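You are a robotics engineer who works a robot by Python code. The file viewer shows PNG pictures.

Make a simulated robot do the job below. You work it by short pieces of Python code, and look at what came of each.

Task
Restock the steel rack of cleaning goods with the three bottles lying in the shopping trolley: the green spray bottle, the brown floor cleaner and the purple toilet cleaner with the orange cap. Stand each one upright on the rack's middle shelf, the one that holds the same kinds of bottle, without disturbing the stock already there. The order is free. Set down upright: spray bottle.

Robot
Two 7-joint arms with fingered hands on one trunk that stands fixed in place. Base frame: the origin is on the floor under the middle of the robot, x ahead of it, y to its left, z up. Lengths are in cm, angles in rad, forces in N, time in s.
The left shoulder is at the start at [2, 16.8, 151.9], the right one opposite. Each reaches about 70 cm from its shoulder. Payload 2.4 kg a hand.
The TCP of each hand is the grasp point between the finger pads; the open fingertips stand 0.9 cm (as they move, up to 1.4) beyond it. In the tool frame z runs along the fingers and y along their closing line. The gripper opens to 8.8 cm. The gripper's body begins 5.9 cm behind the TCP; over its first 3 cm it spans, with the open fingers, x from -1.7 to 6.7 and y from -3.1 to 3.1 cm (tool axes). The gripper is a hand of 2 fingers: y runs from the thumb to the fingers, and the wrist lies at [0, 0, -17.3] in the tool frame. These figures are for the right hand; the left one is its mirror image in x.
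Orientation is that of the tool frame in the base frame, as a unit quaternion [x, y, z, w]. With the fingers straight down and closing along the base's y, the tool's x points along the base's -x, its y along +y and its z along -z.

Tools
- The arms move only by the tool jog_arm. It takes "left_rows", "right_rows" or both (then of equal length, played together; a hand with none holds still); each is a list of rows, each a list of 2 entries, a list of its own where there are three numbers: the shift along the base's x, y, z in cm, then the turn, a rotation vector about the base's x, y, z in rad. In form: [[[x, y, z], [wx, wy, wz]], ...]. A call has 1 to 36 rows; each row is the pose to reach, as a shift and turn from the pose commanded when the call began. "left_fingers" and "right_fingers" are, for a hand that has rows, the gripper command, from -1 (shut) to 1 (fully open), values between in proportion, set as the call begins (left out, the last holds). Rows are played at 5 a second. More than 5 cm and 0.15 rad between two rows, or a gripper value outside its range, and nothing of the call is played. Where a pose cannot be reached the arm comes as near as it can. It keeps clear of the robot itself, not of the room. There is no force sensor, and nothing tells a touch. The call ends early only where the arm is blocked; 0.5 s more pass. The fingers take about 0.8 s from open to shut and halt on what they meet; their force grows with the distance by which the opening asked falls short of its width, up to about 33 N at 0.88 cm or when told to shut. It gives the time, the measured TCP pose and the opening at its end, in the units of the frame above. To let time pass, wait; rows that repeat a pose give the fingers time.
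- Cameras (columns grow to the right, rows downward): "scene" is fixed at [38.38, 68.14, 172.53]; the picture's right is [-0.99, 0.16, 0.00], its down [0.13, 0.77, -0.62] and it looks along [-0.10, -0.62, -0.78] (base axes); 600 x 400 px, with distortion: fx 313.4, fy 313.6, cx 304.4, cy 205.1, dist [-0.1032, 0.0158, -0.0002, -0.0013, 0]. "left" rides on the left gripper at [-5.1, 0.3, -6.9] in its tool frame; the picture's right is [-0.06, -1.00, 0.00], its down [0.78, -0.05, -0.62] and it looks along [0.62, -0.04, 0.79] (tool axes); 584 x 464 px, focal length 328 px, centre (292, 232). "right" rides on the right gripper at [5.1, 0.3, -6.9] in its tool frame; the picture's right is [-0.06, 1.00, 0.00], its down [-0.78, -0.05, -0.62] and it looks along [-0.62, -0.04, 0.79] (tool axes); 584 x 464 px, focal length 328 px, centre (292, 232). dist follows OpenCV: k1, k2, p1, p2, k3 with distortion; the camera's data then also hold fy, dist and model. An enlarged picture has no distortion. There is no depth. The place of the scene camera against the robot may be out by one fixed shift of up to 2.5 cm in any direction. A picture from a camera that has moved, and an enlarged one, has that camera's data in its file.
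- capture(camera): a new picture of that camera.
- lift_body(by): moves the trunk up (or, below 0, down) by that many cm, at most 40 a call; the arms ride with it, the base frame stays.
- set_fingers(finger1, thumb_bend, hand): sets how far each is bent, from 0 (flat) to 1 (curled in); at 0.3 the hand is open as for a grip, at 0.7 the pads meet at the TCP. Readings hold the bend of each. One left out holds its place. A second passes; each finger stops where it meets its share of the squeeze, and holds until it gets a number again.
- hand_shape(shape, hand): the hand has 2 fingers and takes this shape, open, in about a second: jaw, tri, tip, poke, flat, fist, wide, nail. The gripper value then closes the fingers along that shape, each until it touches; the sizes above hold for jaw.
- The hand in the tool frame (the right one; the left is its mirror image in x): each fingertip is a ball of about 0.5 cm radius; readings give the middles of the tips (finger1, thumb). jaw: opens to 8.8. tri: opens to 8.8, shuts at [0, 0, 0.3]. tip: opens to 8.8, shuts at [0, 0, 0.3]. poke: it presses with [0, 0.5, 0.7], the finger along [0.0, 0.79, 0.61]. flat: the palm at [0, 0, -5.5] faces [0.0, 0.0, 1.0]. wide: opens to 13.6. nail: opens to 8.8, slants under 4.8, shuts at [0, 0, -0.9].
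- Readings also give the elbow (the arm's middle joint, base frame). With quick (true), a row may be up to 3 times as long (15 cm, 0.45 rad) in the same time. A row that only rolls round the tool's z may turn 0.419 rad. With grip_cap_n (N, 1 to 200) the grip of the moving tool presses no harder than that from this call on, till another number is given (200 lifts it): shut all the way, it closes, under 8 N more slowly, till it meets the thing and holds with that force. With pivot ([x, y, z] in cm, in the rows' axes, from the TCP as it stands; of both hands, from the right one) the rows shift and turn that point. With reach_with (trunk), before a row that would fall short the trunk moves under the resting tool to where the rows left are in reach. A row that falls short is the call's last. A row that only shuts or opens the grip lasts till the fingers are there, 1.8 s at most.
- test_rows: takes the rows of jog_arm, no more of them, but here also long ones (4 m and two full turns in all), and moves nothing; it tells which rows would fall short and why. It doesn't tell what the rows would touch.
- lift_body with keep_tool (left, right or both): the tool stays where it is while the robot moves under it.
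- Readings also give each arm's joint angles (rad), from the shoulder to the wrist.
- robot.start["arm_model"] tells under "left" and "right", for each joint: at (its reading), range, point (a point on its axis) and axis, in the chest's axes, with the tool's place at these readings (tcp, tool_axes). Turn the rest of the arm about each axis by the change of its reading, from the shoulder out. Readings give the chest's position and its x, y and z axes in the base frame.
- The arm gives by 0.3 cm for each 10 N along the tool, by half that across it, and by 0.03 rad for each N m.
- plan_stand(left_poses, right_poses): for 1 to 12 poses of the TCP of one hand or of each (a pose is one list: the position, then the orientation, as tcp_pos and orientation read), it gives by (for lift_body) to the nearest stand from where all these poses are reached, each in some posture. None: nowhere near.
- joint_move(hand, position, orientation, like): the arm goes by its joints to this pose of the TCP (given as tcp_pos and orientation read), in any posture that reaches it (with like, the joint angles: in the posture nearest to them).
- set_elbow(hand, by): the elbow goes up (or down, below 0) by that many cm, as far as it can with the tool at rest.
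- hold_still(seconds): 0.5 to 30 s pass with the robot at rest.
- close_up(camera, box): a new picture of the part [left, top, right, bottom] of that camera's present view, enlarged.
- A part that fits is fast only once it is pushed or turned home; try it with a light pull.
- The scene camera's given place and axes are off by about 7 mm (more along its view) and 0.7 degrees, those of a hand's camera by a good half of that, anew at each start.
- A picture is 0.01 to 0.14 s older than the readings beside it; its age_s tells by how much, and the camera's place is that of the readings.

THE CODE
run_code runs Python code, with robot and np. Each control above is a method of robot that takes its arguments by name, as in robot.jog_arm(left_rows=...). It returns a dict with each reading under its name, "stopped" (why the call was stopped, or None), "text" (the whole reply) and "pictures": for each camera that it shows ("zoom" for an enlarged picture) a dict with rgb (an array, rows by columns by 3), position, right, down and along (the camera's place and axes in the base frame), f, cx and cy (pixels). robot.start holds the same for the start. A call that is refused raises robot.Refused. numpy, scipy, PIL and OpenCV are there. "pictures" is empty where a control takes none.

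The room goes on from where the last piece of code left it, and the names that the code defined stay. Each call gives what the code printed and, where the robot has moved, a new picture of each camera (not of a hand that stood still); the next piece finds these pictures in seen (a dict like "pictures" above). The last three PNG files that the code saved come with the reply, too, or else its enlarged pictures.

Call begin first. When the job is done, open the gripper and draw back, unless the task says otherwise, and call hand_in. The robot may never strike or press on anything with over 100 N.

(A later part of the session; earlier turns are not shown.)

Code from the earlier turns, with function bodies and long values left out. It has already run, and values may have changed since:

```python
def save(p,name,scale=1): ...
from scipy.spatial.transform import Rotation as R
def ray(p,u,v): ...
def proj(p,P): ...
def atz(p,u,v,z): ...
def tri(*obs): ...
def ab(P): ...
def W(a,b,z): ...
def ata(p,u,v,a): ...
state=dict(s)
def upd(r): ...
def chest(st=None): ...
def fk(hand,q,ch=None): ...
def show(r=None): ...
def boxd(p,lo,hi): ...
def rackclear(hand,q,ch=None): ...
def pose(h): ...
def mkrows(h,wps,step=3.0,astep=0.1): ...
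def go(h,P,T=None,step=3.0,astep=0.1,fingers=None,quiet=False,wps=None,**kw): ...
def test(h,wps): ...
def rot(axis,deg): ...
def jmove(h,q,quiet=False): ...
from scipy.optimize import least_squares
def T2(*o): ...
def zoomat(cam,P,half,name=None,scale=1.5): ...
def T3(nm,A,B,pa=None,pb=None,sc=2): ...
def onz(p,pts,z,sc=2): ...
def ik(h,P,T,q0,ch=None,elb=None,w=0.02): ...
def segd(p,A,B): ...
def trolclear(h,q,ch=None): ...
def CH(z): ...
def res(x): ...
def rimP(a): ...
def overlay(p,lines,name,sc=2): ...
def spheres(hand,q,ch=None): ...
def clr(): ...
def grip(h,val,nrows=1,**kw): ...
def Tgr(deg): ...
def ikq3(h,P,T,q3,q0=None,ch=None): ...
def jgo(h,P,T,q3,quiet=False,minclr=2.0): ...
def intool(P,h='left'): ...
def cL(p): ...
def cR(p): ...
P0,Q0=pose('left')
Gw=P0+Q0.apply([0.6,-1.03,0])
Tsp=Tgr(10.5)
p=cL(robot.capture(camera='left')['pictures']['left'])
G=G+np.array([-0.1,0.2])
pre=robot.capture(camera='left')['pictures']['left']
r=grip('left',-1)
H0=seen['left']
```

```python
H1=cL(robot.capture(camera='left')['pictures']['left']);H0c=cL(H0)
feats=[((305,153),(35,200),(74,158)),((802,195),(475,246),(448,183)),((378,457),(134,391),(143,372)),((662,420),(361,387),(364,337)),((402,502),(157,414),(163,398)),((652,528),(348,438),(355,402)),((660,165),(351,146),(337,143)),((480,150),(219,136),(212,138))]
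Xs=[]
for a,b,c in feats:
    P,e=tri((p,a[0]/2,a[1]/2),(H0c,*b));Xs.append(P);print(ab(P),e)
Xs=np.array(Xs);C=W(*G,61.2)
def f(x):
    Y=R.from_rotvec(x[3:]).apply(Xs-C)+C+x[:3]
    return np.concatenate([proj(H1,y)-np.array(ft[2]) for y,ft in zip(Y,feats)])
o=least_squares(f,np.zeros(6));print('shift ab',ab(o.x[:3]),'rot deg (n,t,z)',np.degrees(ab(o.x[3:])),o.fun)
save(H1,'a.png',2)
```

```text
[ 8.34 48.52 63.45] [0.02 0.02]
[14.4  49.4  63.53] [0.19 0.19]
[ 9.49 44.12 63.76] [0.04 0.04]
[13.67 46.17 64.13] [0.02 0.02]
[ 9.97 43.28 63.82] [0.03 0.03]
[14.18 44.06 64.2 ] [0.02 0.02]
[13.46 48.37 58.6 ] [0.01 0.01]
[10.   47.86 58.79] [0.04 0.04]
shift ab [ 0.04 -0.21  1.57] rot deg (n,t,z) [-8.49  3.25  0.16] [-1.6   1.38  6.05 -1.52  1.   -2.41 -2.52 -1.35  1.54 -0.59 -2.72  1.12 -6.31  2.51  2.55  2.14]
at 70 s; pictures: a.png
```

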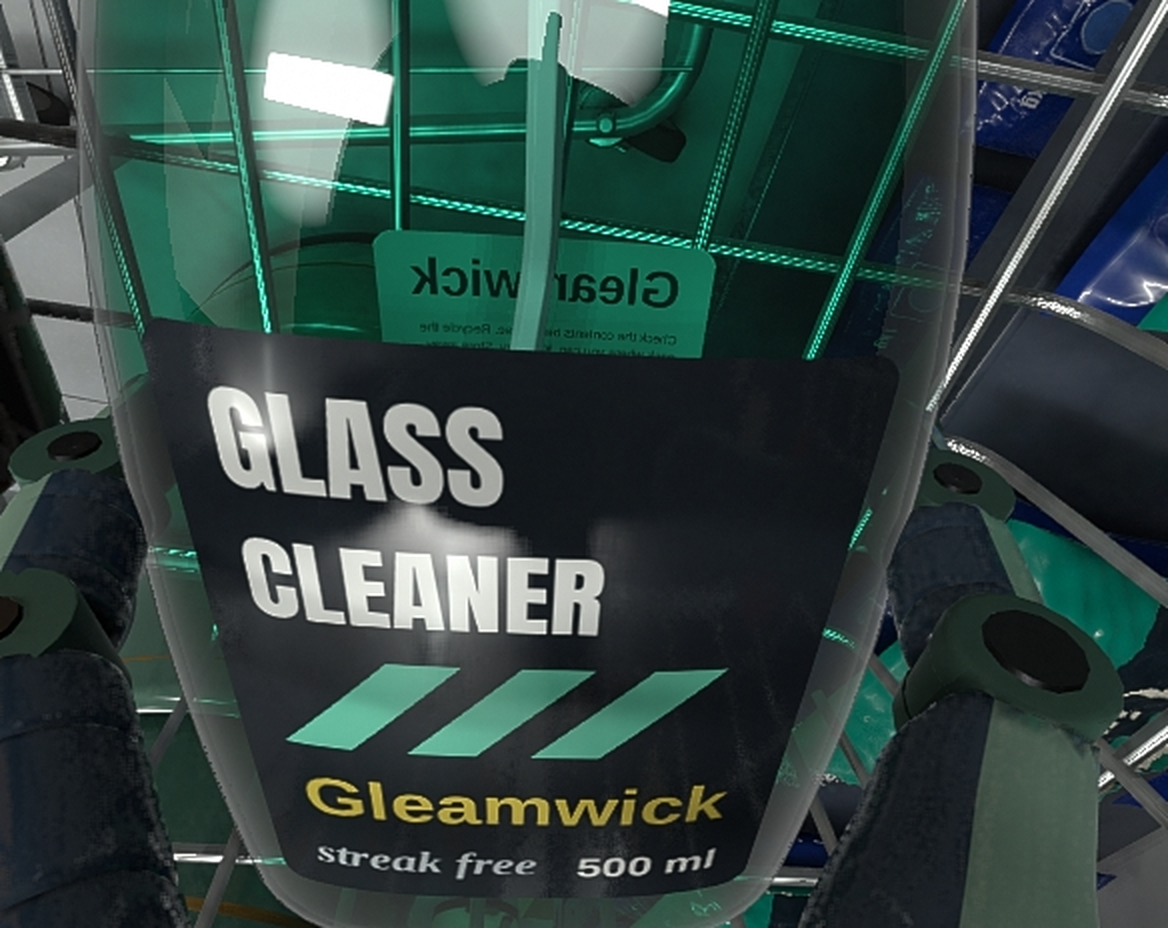

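```python
go('left',pose('left')[0]+[0,0,-1.7],None,step=0.6);clr()
r=grip('left',0.55);show(r)
jgo('left',W(*(G+np.array([-0.6,3.6])),68),Tsp,-2.4)
```

```text
stopped: None
left tcp [41.4  24.63 61.66] ab [11.86 46.69 61.66] gap 7.74 elb ab [-2.98 39.51 98.06] q [ 1.28  0.59 -2.19  1.04 -1.43  0.68 -0.11]
right tcp [ -3.55 -29.98  48.58] ab [ 18.69 -23.71  48.58] gap 8.79 elb ab [  8.29 -25.87  88.77] q [-0.71  0.27  0.01  1.29 -0.01 -0.52  0.01]
chest [2.72, 0.01, 108.73] [ 0.99  0.   -0.11] t 70.7
left rack clear 13.0 ('hand', 7) trolley 5.3 ('upper', 0)
right rack clear 8.9 ('hand', 7) trolley 41.3 ('upper', 0)
stopped: None
left tcp [41.49 24.74 61.39] ab [11.84 46.83 61.39] gap 10.37 elb ab [-2.66 39.6  97.94] q [ 1.28  0.59 -2.19  1.03 -1.42  0.69 -0.12]
right tcp [ -3.54 -29.98  48.58] ab [ 18.7  -23.7   48.58] gap 8.79 elb ab [  8.29 -25.87  88.77] q [-0.71  0.27  0.01  1.29 -0.01 -0.52  0.01]
chest [2.74, 0.02, 108.72] [ 0.99  0.   -0.11] t 72.1
None tcp [11.19 50.3  68.03] gap 10.43 q [ 1.52  0.68 -2.33  1.16 -1.3   0.74 -0.19] elb [ -3.99  41.18 103.33] clr 8.8 chest z 108.77
at 73 s; pictures: scene, left
```

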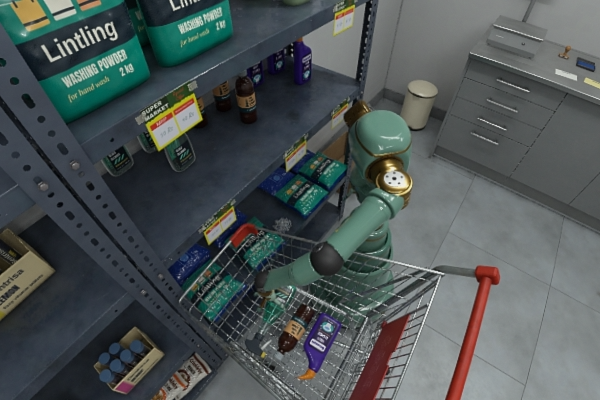

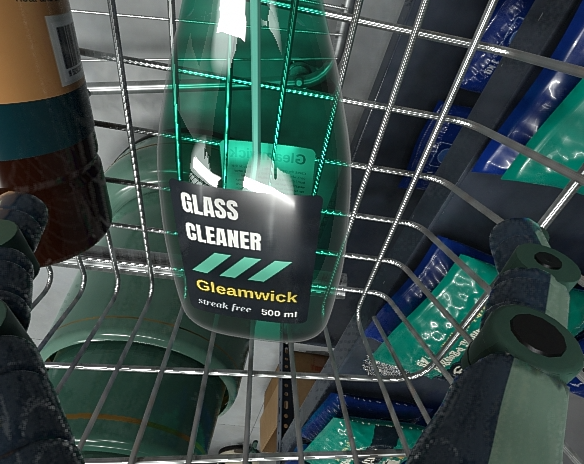

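```python
p=cL(seen['left']);save(p,'a.png',2)
for (a,b) in [((183,5),(325,5)),((172,50),(336,50)),((162,110),(346,110)),((160,170),(349,170)),((166,240),(345,240)),((178,300),(330,305))]:
    A=intool(atz(p,*a,61.2));B=intool(atz(p,*b,61.2));print(A[:2],B[:2],'mid',(A+B)[:2]/2,'w',round(A[1]-B[1],2))
print('base',intool(atz(p,255,339,63.2)))
z=zoomat('scene',W(10,53,62),55,'b.png',1.5)
```

```text
[-3.83  2.99] [-4.12 -1.63] mid [-3.97  0.68] w 4.62
[-2.49  3.56] [-2.85 -2.18] mid [-2.67  0.69] w 5.74
[-0.37  4.28] [-0.81 -2.87] mid [-0.59  0.71] w 7.15
[2.25 4.84] [ 1.75 -3.43] mid [2.   0.71] w 8.27
[6.25 5.27] [ 5.7 -3.9] mid [5.98 0.69] w 9.17
[10.94  5.36] [10.86 -3.81] mid [10.9   0.77] w 9.18
base [11.67  0.58  4.81]
at 73 s; pictures: a.png, b.png
```

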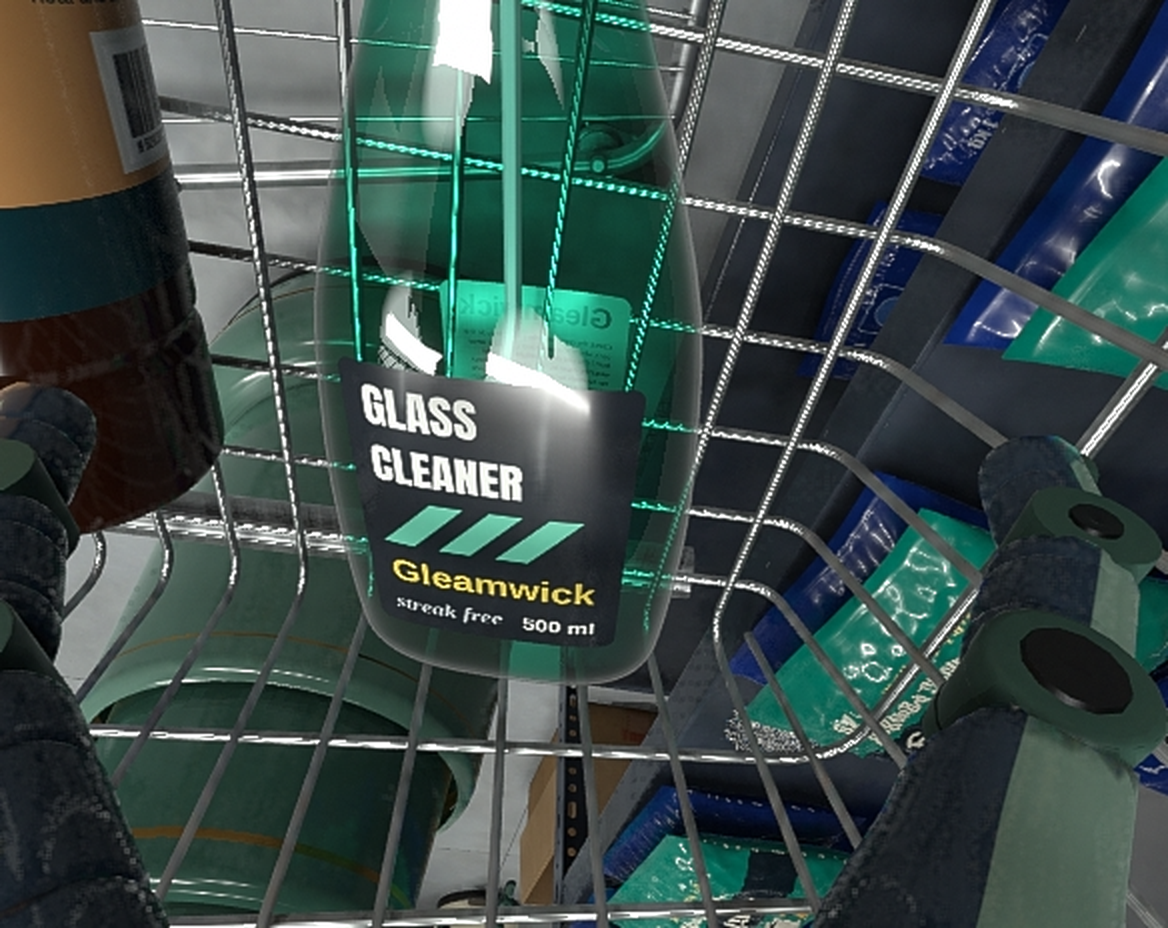

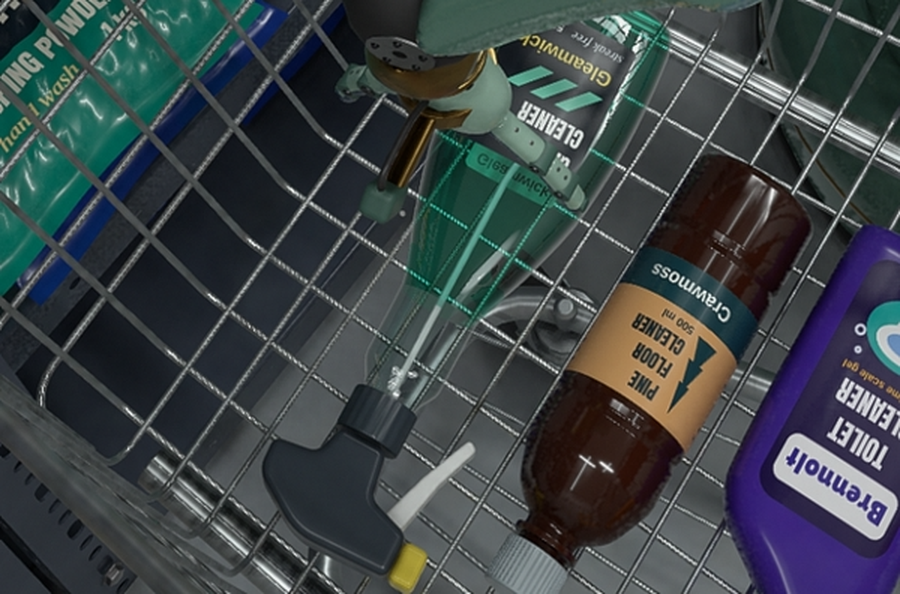

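```python
P0,Q0=pose('left')
axis=-Q0.as_matrix()[:,0];axis[2]=0;axis/=np.linalg.norm(axis)
spb=P0+Q0.apply([11.7,0.7,0]);spb[2]=61.2
print('base',ab(spb),ab(axis))
def CHm(z):
    x=np.interp(z,[95,100,104,109,114,120,130],[5.5,4.4,3.6,2.75,2.1,1.5,0.7]);pt=np.interp(z,[95,100,104,109,114,120,130],[.21,.17,.14,.105,.08,.05,.024])
    return np.array([x,0.05,z]),R.from_rotvec([0,pt,0]).as_matrix()
def pitch(T,deg): return T@rot([0,1,0],-deg)
print(ab(pitch(Tsp,20)[:,2]))
for d in (15,18):
  for pt in (0,15,30):
    for z in (108.7,105,102):
        P=spb+axis*d;P[2]=59.7
        q,e=ikq3('left',P,pitch(Tsp,pt),-2.45,ch=CHm(z));print(d,pt,z,round(e,2),q,ab(fk('left',q,CHm(z))[2][3]),trolclear('left',q,CHm(z)))
```

```text
base [12.59 38.66 61.2 ] [-0.18  0.98  0.  ]
[-0.06  0.34 -0.94]
15 0 108.7 0.74 [ 1.09  0.33 -2.45  0.21 -0.56  0.82 -0.87] [ 0.83 34.5  92.37] (np.float64(-0.6340592734499522), 'upper', 0)
15 0 105 0.0 [ 1.37  0.52 -2.45  0.73 -0.83  0.7  -0.61] [-0.88 39.51 94.91] (np.float64(2.481933024721564), 'upper', 0)
15 0 102 0.0 [ 1.53  0.63 -2.45  0.98 -1.01  0.69 -0.45] [-2.41 41.55 95.39] (np.float64(1.9992069855930739), 'upper', 0)
15 15 108.7 0.0 [ 1.23  0.43 -2.45  0.7  -1.33  0.53 -0.12] [ 0.01 37.24 95.83] (np.float64(3.2170018493374055), 'upper', 0)
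15 15 105 0.0 [ 1.43  0.57 -2.45  1.03 -1.61  0.57  0.13] [-1.58 40.3  96.49] (np.float64(3.5584031943764742), 'upper', 0)
15 15 102 0.0 [ 1.57  0.65 -2.45  1.22 -1.72  0.63  0.23] [-2.89 41.84 96.26] (np.float64(2.427109304924077), 'upper', 0)
15 30 108.7 0.0 [ 1.23  0.42 -2.45  0.86 -2.07  0.62  0.6 ] [ 0.26 37.09 95.74] (np.float64(3.1247807771132523), 'upper', 0)
15 30 105 0.0 [ 1.41  0.54 -2.45  1.15 -2.19  0.73  0.71] [-1.03 39.93 95.88] (np.float64(3.1949518627457465), 'upper', 0)
15 30 102 0.0 [ 1.54  0.62 -2.45  1.33 -2.23  0.81  0.73] [-2.16 41.52 95.49] (np.float64(2.0798607597319076), 'upper', 0)
18 0 108.7 2.39 [ 1.1   0.37 -2.45  0.21 -0.54  0.79 -0.91] [ 0.17 35.11 92.76] (np.float64(-0.044504073869676475), 'upper', 0)
18 0 105 0.28 [ 1.19  0.39 -2.45  0.21 -0.55  0.91 -0.92] [ 0.89 36.48 90.45] (np.float64(-1.326188788231351), 'upper', 0)
18 0 102 0.0 [ 1.46  0.57 -2.45  0.71 -0.8   0.77 -0.68] [-1.28 40.74 93.52] (np.float64(0.8938210166343854), 'upper', 0)
18 15 108.7 0.27 [ 1.07  0.31 -2.45  0.21 -0.86  0.63 -0.62] [ 1.09 34.01 91.94] (np.float64(-1.1831210980722973), 'upper', 0)
18 15 105 0.0 [ 1.38  0.53 -2.45  0.82 -1.35  0.57 -0.16] [-1.05 39.68 95.21] (np.float64(2.7188931085001764), 'upper', 0)
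18 15 102 0.0 [ 1.53  0.63 -2.45  1.05 -1.53  0.61  0.  ] [-2.48 41.57 95.44] (np.float64(2.0227706509692513), 'upper', 0)
18 30 108.7 0.0 [ 1.17  0.38 -2.45  0.62 -1.82  0.54  0.32] [ 0.54 36.03 94.23] (np.float64(1.5367672283586025), 'upper', 0)
18 30 105 0.0 [ 1.38  0.53 -2.45  0.99 -2.07  0.65  0.54] [-0.97 39.66 95.21] (np.float64(2.7119881959318324), 'upper', 0)
18 30 102 0.0 [ 1.52  0.62 -2.45  1.2  -2.14  0.73  0.6 ] [-2.21 41.43 95.08] (np.float64(1.8523813453616675), 'upper', 0)
at 73 s; pictures: none, as the robot has not moved
```

```python
jgo('left',pose('left')[0]+[0,0,6],Tsp,-2.45)
r=upd(robot.lift_body(by=-3.3));show(r);clr()
Tn=pitch(Tsp,20)
Pn=spb+axis*17.3;Pn[2]=61.2
r=grip('left',0.05)
jgo('left',Pn-Tn[:,2]*6.5,Tn,-2.45)
p=cL(robot.capture(camera='left')['pictures']['left'])
overlay(p,[[Pn+Tn@np.array([0,y,0]) for y in(-2,2)],[Pn+axis*x for x in(-8,4)]],'a.png')
```

```text
None tcp [11.11 50.28 73.93] gap 10.43 q [ 1.71  0.78 -2.35  1.37 -1.36  0.84 -0.1 ] elb [ -6.42  42.26 107.58] clr 11.0 chest z 108.78
stopped: None
left tcp [43.58 27.62 70.78] ab [11.29 50.35 70.78] gap 10.43 elb ab [-9.62 42.02 99.54] q [ 1.41  0.91 -1.78  1.4  -1.69  1.11 -0.07]
right tcp [ -3.58 -30.12  45.26] ab [ 18.77 -23.83  45.26] gap 8.79 elb ab [  8.14 -25.63  85.36] q [-0.7   0.27  0.01  1.28 -0.01 -0.51  0.02]
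chest [3.31, 0.01, 105.76] [ 0.99 -0.   -0.13] t 75.1
left rack clear 13.7 ('hand', 7) trolley 5.2 ('upper', 0)
right rack clear 8.9 ('hand', 7) trolley 39.9 ('upper', 0)
None tcp [ 9.91 53.53 67.31] gap 7.19 q [ 1.64  0.74 -2.38  1.41 -1.95  0.81  0.39] elb [ -5.23  42.38 102.19] clr 6.9 chest z 105.57
at 78 s; pictures: scene, right, left, a.png
```

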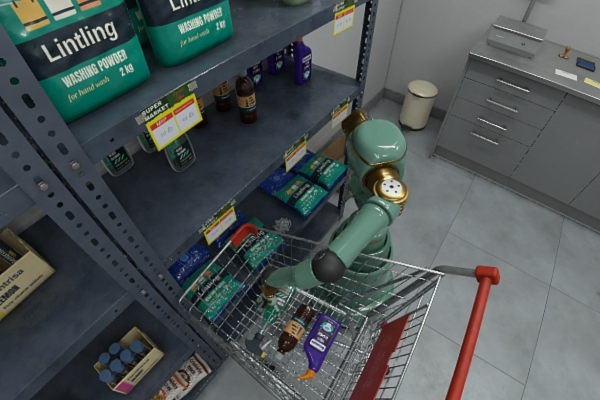

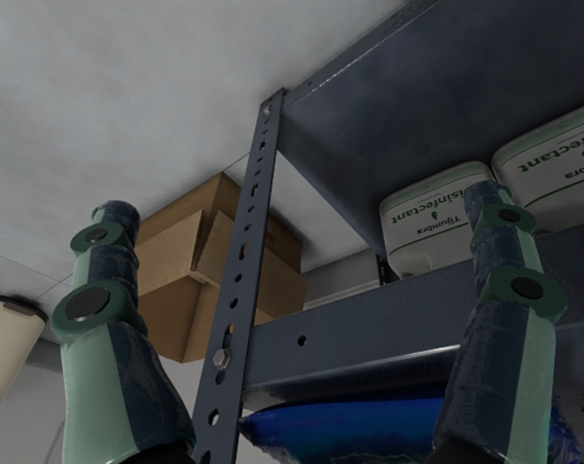

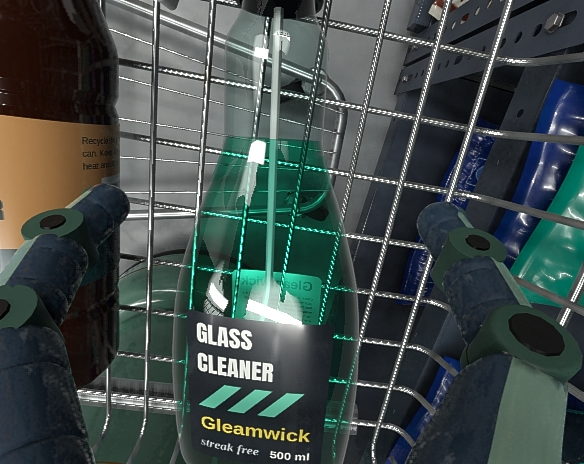

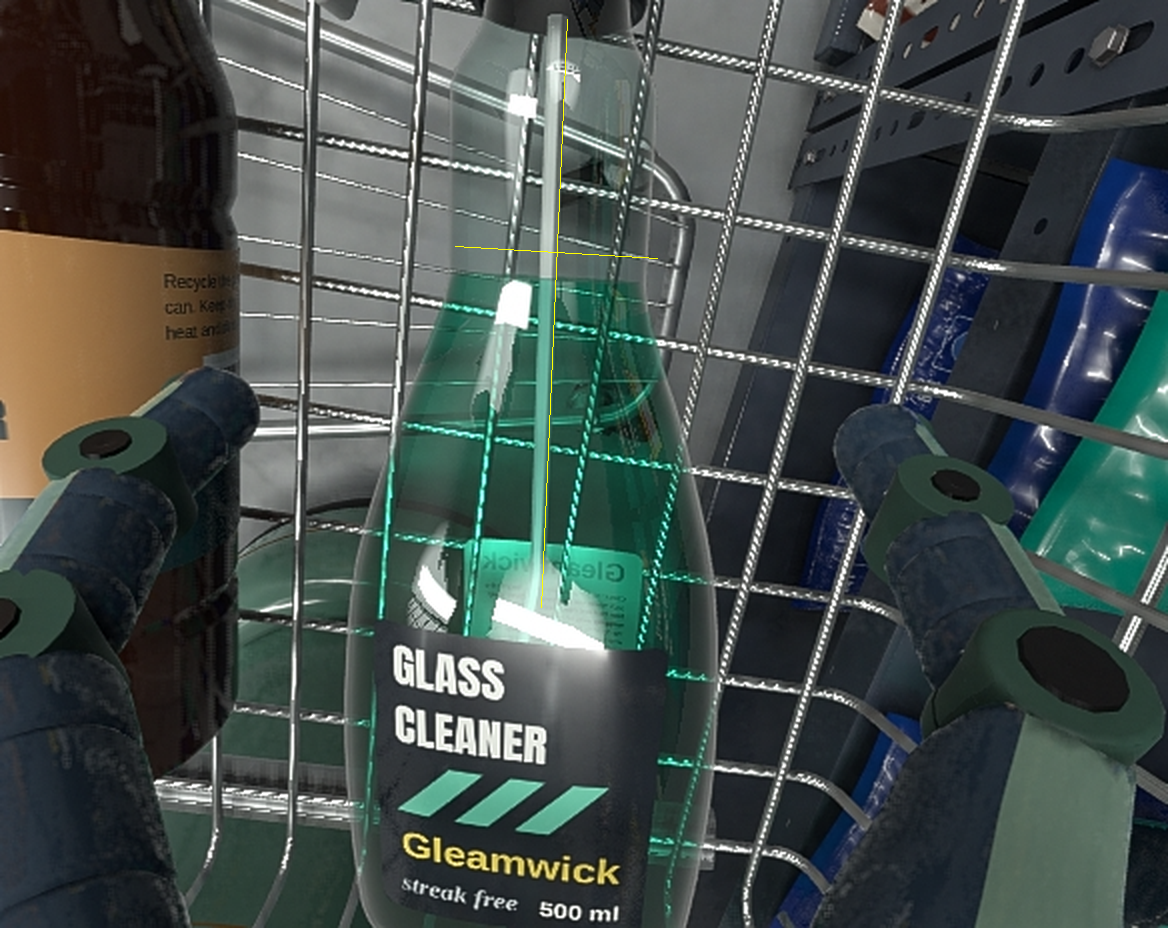

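```python
Pn=Pn+Tn@np.array([0,0.12,0])
jgo('left',Pn-Tn[:,2]*2.5,Tn,-2.5)
jgo('left',Pn+Tn[:,2]*1.55,Tn,-2.52)
N0=cL(robot.capture(camera='left')['pictures']['left']);save(N0,'a.png',1.5)
r=grip('left',-1);show(r);clr();print(r['left_fingertips'],r['left_bend'])
z=zoomat('scene',W(10,53,62),55,'b.png',1.5)
```

```text
None tcp [ 9.57 54.77 63.52] gap 7.19 q [ 1.5   0.68 -2.35  1.2  -1.9   0.71  0.31] elb [-3.95 41.63 99.24] clr 5.3 chest z 105.57
None tcp [ 9.35 56.3  59.78] gap 7.21 q [ 1.33  0.58 -2.29  0.92 -1.77  0.62  0.13] elb [-2.32 39.87 95.16] clr 2.9 chest z 105.57
stopped: None
left tcp [46.48 33.   59.69] ab [ 9.53 56.2  59.69] gap 2.89 elb ab [-2.32 39.87 95.16] q [ 1.33  0.58 -2.29  0.92 -1.77  0.62  0.14]
right tcp [ -3.6  -30.27  45.31] ab [ 18.86 -23.95  45.31] gap 8.79 elb ab [  8.41 -25.72  85.45] q [-0.7   0.27  0.01  1.28 -0.01 -0.51  0.02]
chest [3.46, -0.06, 105.46] [ 0.99 -0.   -0.13] t 83.3
left rack clear 15.0 ('hand', 7) trolley 2.8 ('upper', 0)
right rack clear 8.8 ('hand', 7) trolley 39.8 ('upper', 0)
[[0.05, 0.23, -0.01], [0.05, -3.32, 0.29]] [0.73, 0.48]
at 84 s; pictures: scene, left, a.png, b.png
```

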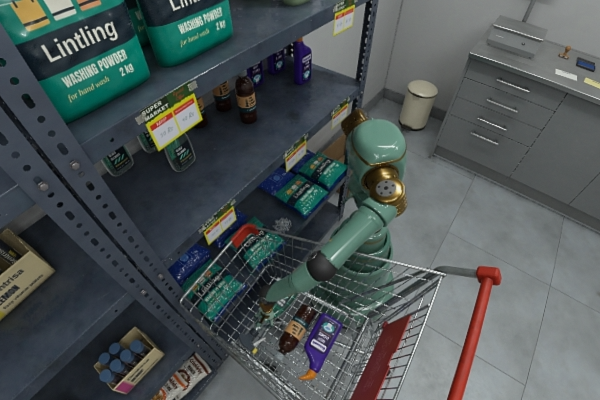

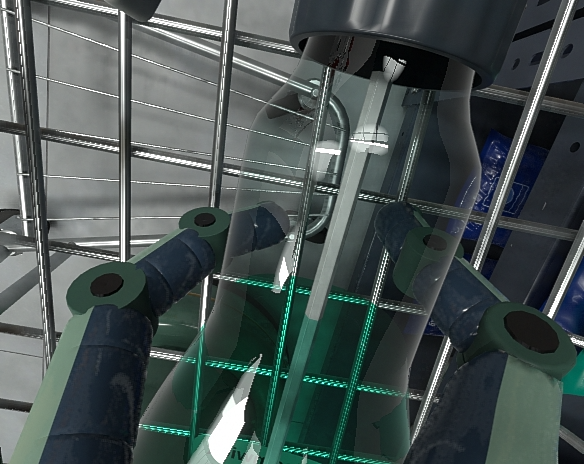

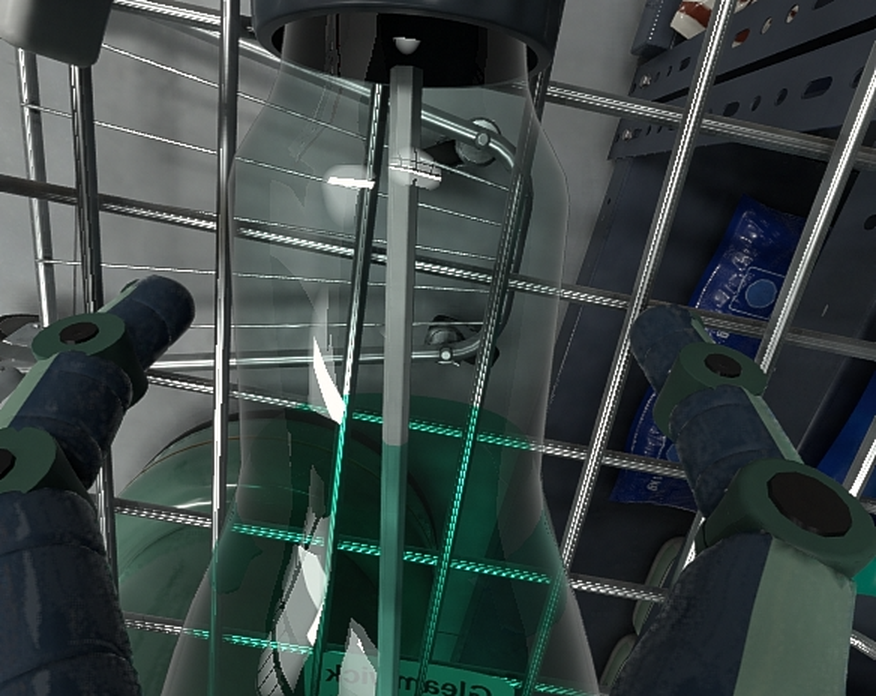

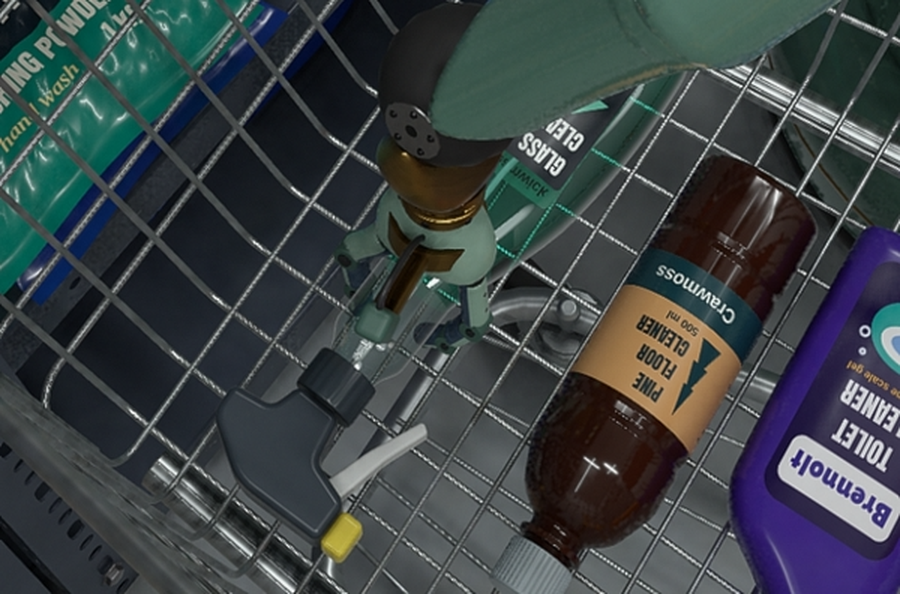

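```python
r=grip('left',0.1);show(r);print(r['left_fingertips'])
Na=cL(robot.capture(camera='left')['pictures']['left']);save(Na,'a.png',2)
jgo('left',pose('left')[0]+[0,0,3.5],Tn,-2.5)
Nb=cL(robot.capture(camera='left')['pictures']['left']);save(Nb,'b.png',2)
```

```text
stopped: None
left tcp [46.38 33.09 59.76] ab [ 9.4  56.19 59.76] gap 8.02 elb ab [-2.31 40.02 94.96] q [ 1.33  0.59 -2.29  0.92 -1.77  0.62  0.13]
right tcp [ -3.6  -30.26  45.32] ab [ 18.85 -23.94  45.32] gap 8.79 elb ab [  8.58 -25.63  85.48] q [-0.7   0.27  0.01  1.28 -0.01 -0.51  0.02]
chest [3.31, 0.02, 105.39] [ 0.99 -0.   -0.13] t 85.3
[[0.02, 4.3, 0.32], [0.01, -4.89, 0.29]]
None tcp [ 9.36 56.25 63.16] gap 7.55 q [ 1.44  0.68 -2.26  1.11 -1.87  0.72  0.19] elb [-4.26 41.16 98.11] clr 4.6 chest z 105.64
at 86 s; pictures: scene, left, a.png, b.png
```

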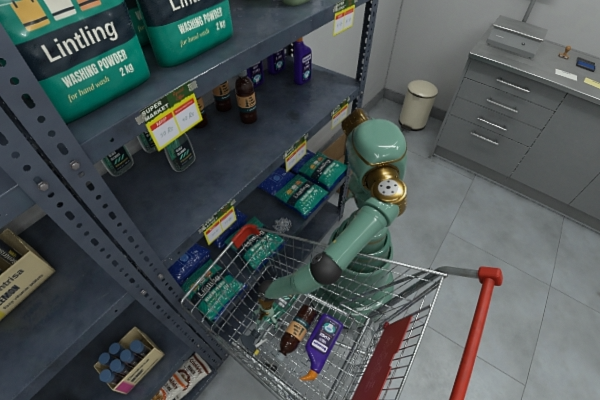

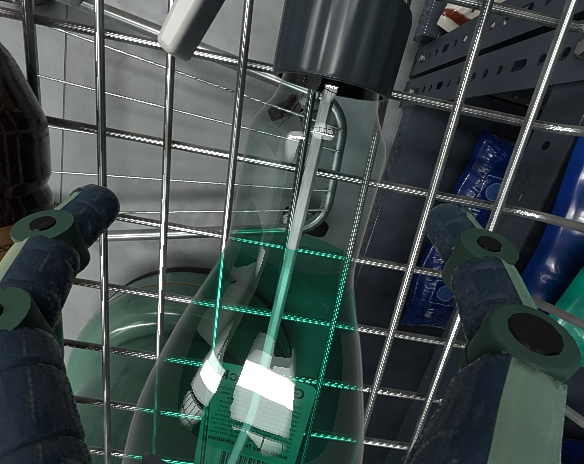

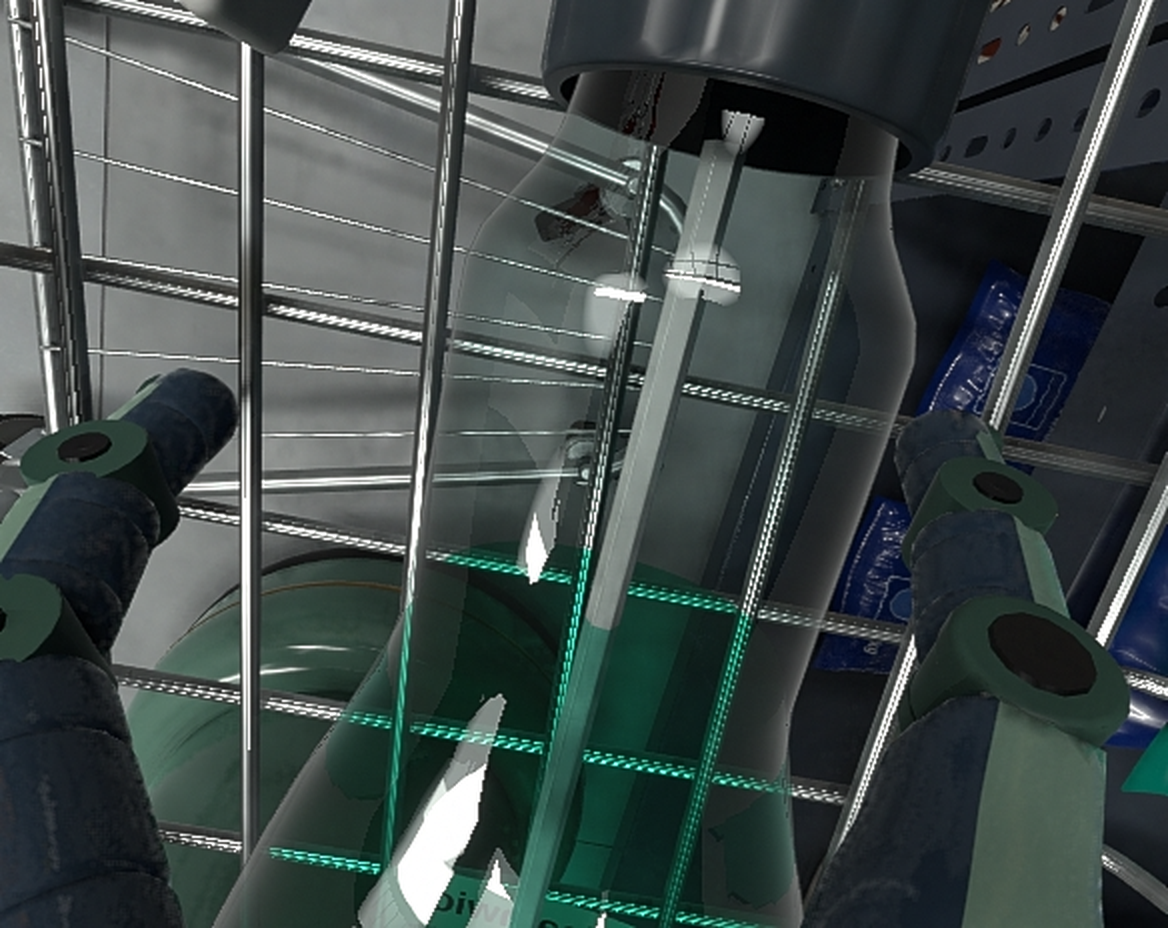

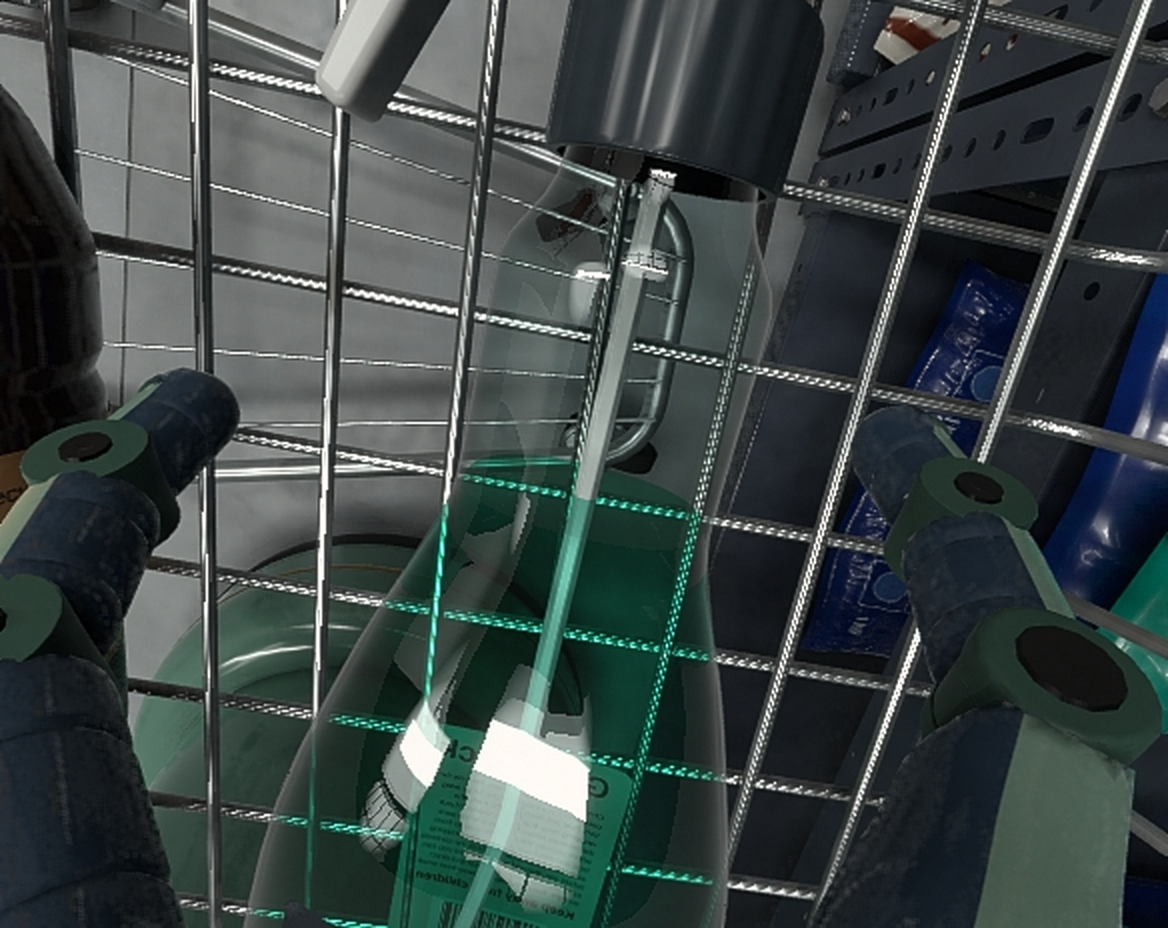

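```python
for A,B in [((252,302),(335,291)),((433,340),(466,314)),((252,521),(328,450)),((800,408),(730,364)),((250,701),(319,590)),((747,612),(696,519)),((453,72),(485,124)),((1068,200),(917,211))]:
    T3('wire',A,B,Na,Nb)
T3('liquid top on tube',(598,627),(584,499),Na,Nb)
T3('tube top',(742,120),(663,177),Na,Nb)
for (a,b) in [((497,270),(773,320)),((465,430),(735,460)),((445,520),(712,560)),((385,600),(712,620)),((315,720),(724,750)),((270,820),(728,880))]:
    A=atz(Nb,a[0]/2,a[1]/2,61.3);B=atz(Nb,b[0]/2,b[1]/2,61.3);print(ab(A),ab(B),'mid',ab((A+B)/2),round(np.linalg.norm(A-B),2))
```

```text
wire [ 5.05 56.83 58.12] [0.05 0.05]
wire [ 7.54 57.01 58.51] [0.01 0.01]
wire [ 5.32 53.69 58.18] [0. 0.]
wire [12.49 57.3  58.71] [0.01 0.01]
wire [ 5.56 50.55 58.26] [0.02 0.02]
wire [12.79 54.14 58.65] [0. 0.]
wire [ 7.31 60.1  58.77] [0.02 0.02]
wire [14.9 60.6 58.6] [0.02 0.02]
liquid top on tube [10.17 55.06 61.42] [0.02 0.02]
tube top [10.02 59.66 62.13] [0.03 0.03]
[ 8.22 58.05 61.3 ] [12.18 58.31 61.3 ] mid [10.2  58.18 61.3 ] 3.97
[ 8.21 55.69 61.3 ] [12.3  56.18 61.3 ] mid [10.25 55.93 61.3 ] 4.12
[ 8.17 54.18 61.3 ] [12.46 54.48 61.3 ] mid [10.32 54.33 61.3 ] 4.29
[ 7.47 52.57 61.3 ] [12.79 53.42 61.3 ] mid [10.13 53.   61.3 ] 5.38
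[ 6.64 49.95 61.3 ] [13.79 50.93 61.3 ] mid [10.22 50.44 61.3 ] 7.21
[ 6.09 47.55 61.3 ] [14.81 47.98 61.3 ] mid [10.45 47.76 61.3 ] 8.72
at 86 s; pictures: none, as the robot has not moved
```

```python
jgo('left',W(10.4,53.5,72),Tn,-2.4)
Nc=cL(robot.capture(camera='left')['pictures']['left']);save(Nc,'a.png',2)
```

```text
None tcp [10.44 53.43 72.01] gap 7.48 q [ 1.75  0.81 -2.34  1.53 -1.93  0.92  0.35] elb [ -7.16  42.57 104.78] clr 8.1 chest z 105.65
at 88 s; pictures: scene, left, a.png
```

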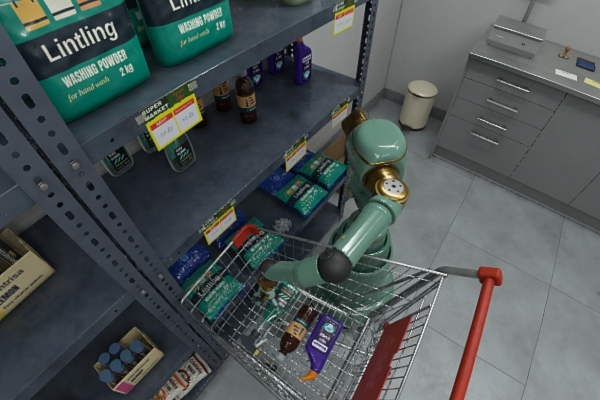

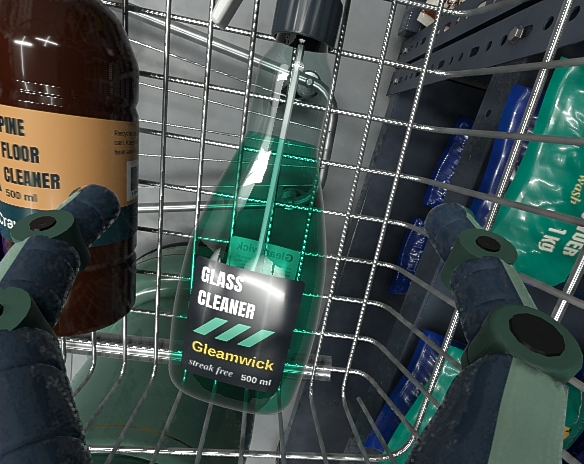

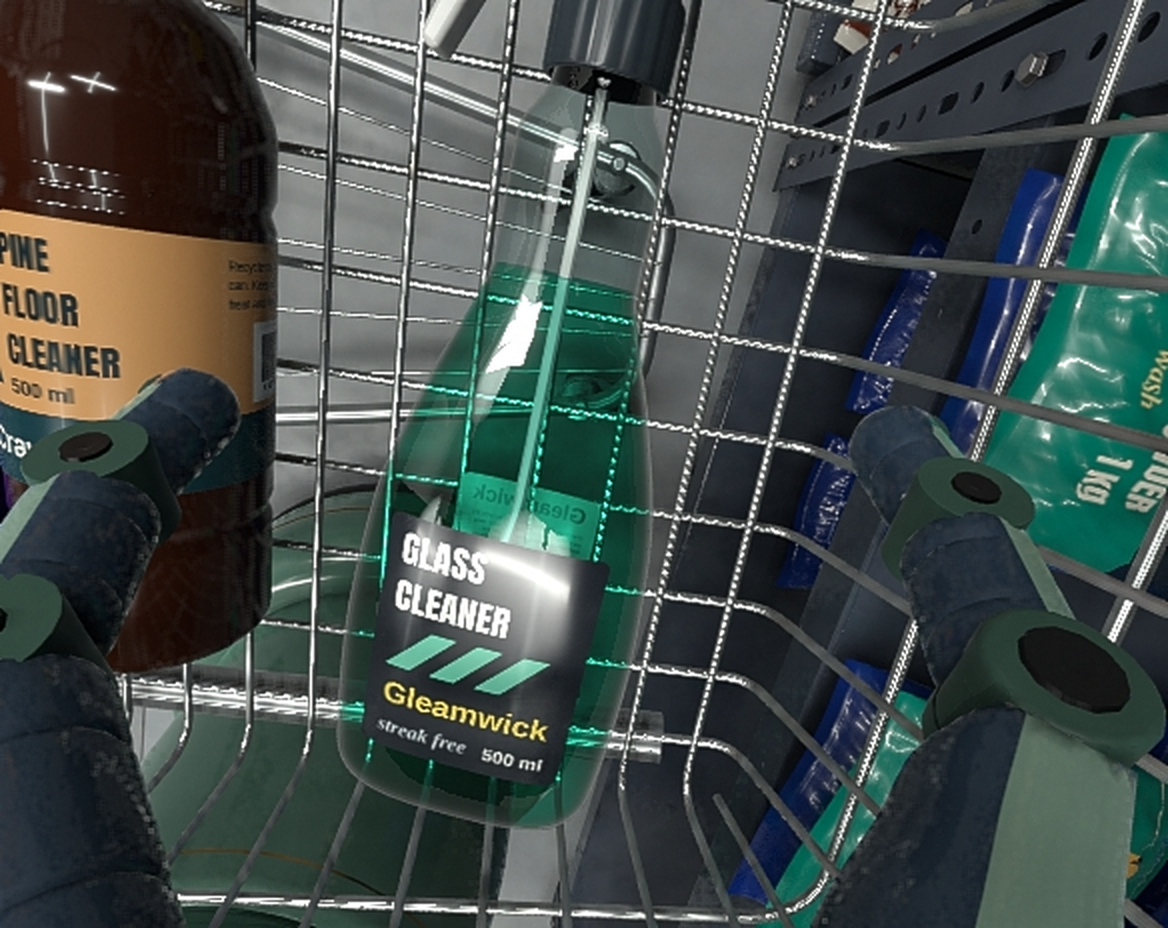

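```python
mids=[]
for (a,b) in [((545,66),(672,97)),((514,160),(657,185)),((495,262),(640,290)),((440,360),(640,400)),((380,490),(652,540)),((350,600),(640,660)),((338,730),(608,760))]:
    A=atz(Nc,a[0]/2,a[1]/2,61.5);B=atz(Nc,b[0]/2,b[1]/2,61.5);print(ab(A),ab(B),'mid',ab((A+B)/2),round(np.linalg.norm(A-B),2));mids.append(ab((A+B)/2))
mids=np.array(mids);c=np.polyfit(mids[:,1],mids[:,0],1);print(c,np.degrees(np.arctan(-c[0])))
yaw=np.degrees(np.arctan(-c[0]))
Tsp=Tgr(yaw);Tn=pitch(Tsp,20)
Pn=W(np.polyval(c,55.9),55.9,61.5)
jgo('left',Pn-Tn[:,2]*3,Tn,-2.5)
p=cL(robot.capture(camera='left')['pictures']['left'])
overlay(p,[[Pn+Tn@np.array([0,y,0]) for y in(-2,2)],[Pn-Tsp[:,0]*x for x in(-8,4)]],'a.png')
```

```text
[ 8.69 59.77 61.5 ] [11.86 59.86 61.5 ] mid [10.27 59.81 61.5 ] 3.17
[ 8.39 57.56 61.5 ] [12.04 57.86 61.5 ] mid [10.21 57.71 61.5 ] 3.66
[ 8.4  55.04 61.5 ] [12.3  55.25 61.5 ] mid [10.35 55.15 61.5 ] 3.9
[ 7.44 52.16 61.5 ] [13.08 52.36 61.5 ] mid [10.26 52.26 61.5 ] 5.65
[ 6.38 48.   61.5 ] [14.57 48.27 61.5 ] mid [10.48 48.13 61.5 ] 8.19
[ 6.   44.17 61.5 ] [15.33 44.1  61.5 ] mid [10.66 44.13 61.5 ] 9.33
[ 6.24 39.2  61.5 ] [15.31 39.99 61.5 ] mid [10.77 39.6  61.5 ] 9.11
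[-0.03 11.84] 1.5872926017869895
None tcp [10.32 54.85 64.33] gap 7.48 q [ 1.5   0.71 -2.32  1.24 -1.94  0.68  0.17] elb [-4.63 41.6  99.35] clr 5.5 chest z 105.65
at 89 s; pictures: scene, left, a.png
```

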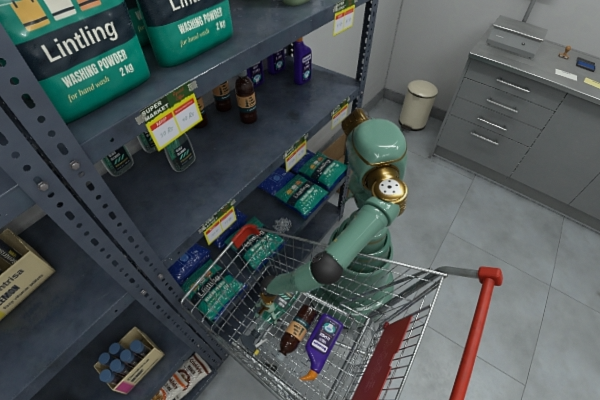

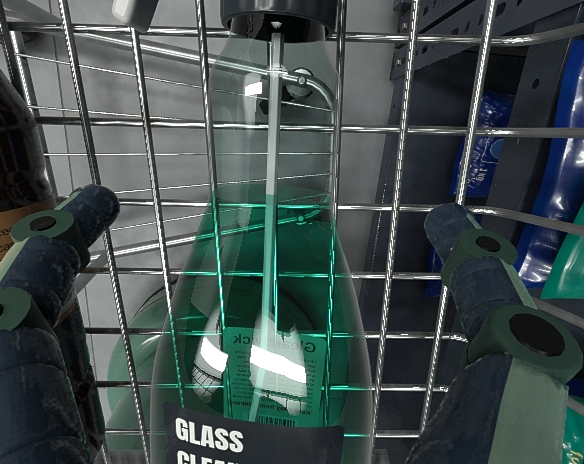

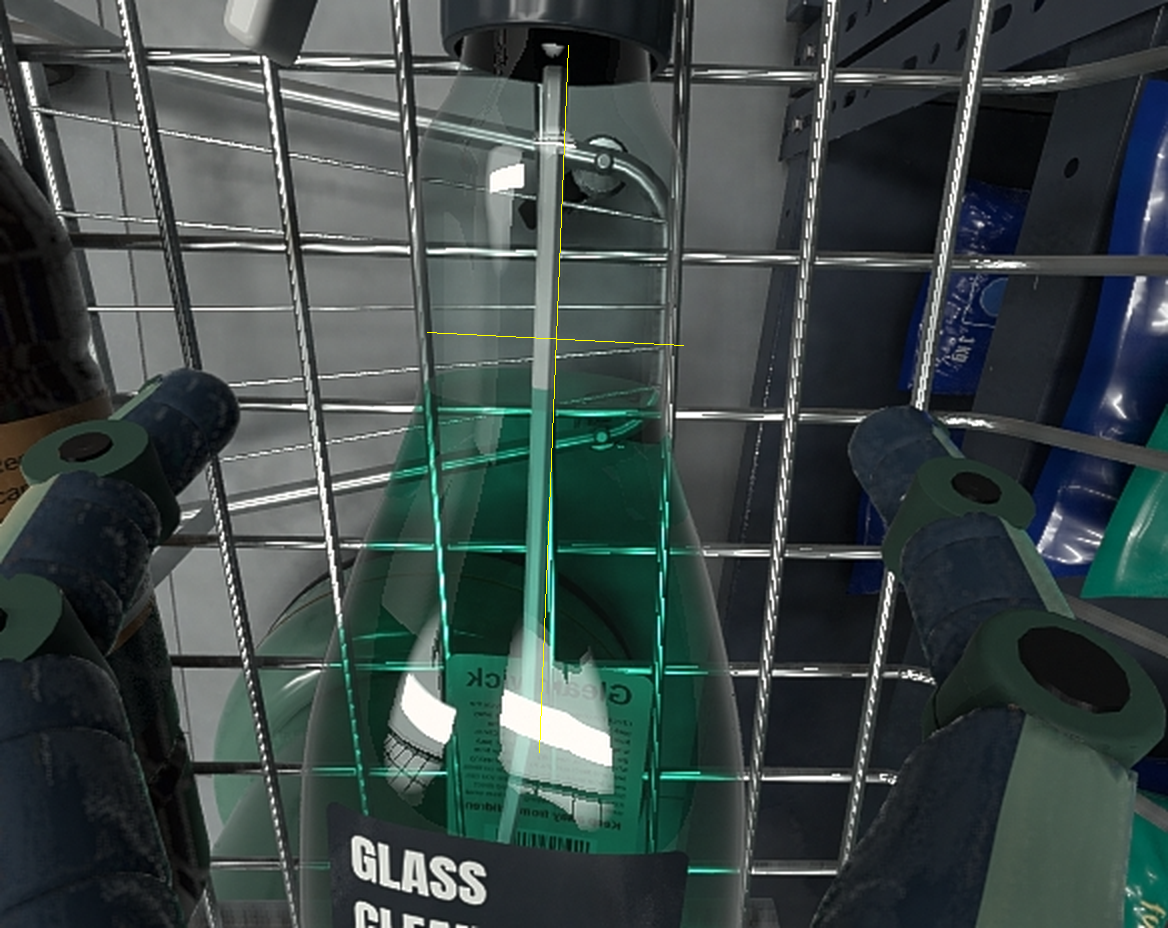

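```python
Pn=Pn+Tn@np.array([0,0.15,0])
jgo('left',Pn+Tn[:,2]*1.15,Tn,-2.52)
N0=cL(robot.capture(camera='left')['pictures']['left']);save(N0,'a.png',1.5)
r=grip('left',-0.4);print(r['left_finger_gap'],r['left_fingertips'],r['left_bend'])
if abs(r['left_fingertips'][0][1]+r['left_fingertips'][1][1])<0.8:
    r=grip('left',-1);show(r);clr();print(r['left_fingertips'],r['left_bend'])
z=zoomat('scene',W(10,53,62),55,'b.png',1.5)
```

```text
None tcp [10.17 56.29 60.41] gap 7.48 q [ 1.33  0.62 -2.24  0.96 -1.84  0.61 -0.  ] elb [-3.3  40.25 95.52] clr 3.0 chest z 105.61
4.09 [[0.02, 2.46, 0.33], [0.06, -2.66, 0.23]] [0.52, 0.51]
stopped: None
left tcp [47.04 32.6  60.38] ab [10.21 56.31 60.38] gap 0.8 elb ab [-3.27 40.15 95.46] q [ 1.33  0.62 -2.24  0.95 -1.83  0.61 -0.  ]
right tcp [ -3.6  -30.24  45.32] ab [ 18.84 -23.93  45.32] gap 8.79 elb ab [  8.66 -25.32  85.48] q [-0.69  0.27  0.01  1.27 -0.01 -0.51  0.02]
chest [3.36, 0.08, 105.61] [ 0.99  0.   -0.13] t 93.2
left rack clear 14.6 ('hand', 7) trolley 3.0 ('upper', 0)
right rack clear 8.9 ('hand', 7) trolley 39.8 ('upper', 0)
[[0.02, -0.01, -0.21], [0.0, -0.37, -0.04]] [0.75, 0.68]
at 93 s; pictures: scene, left, a.png, b.png
```

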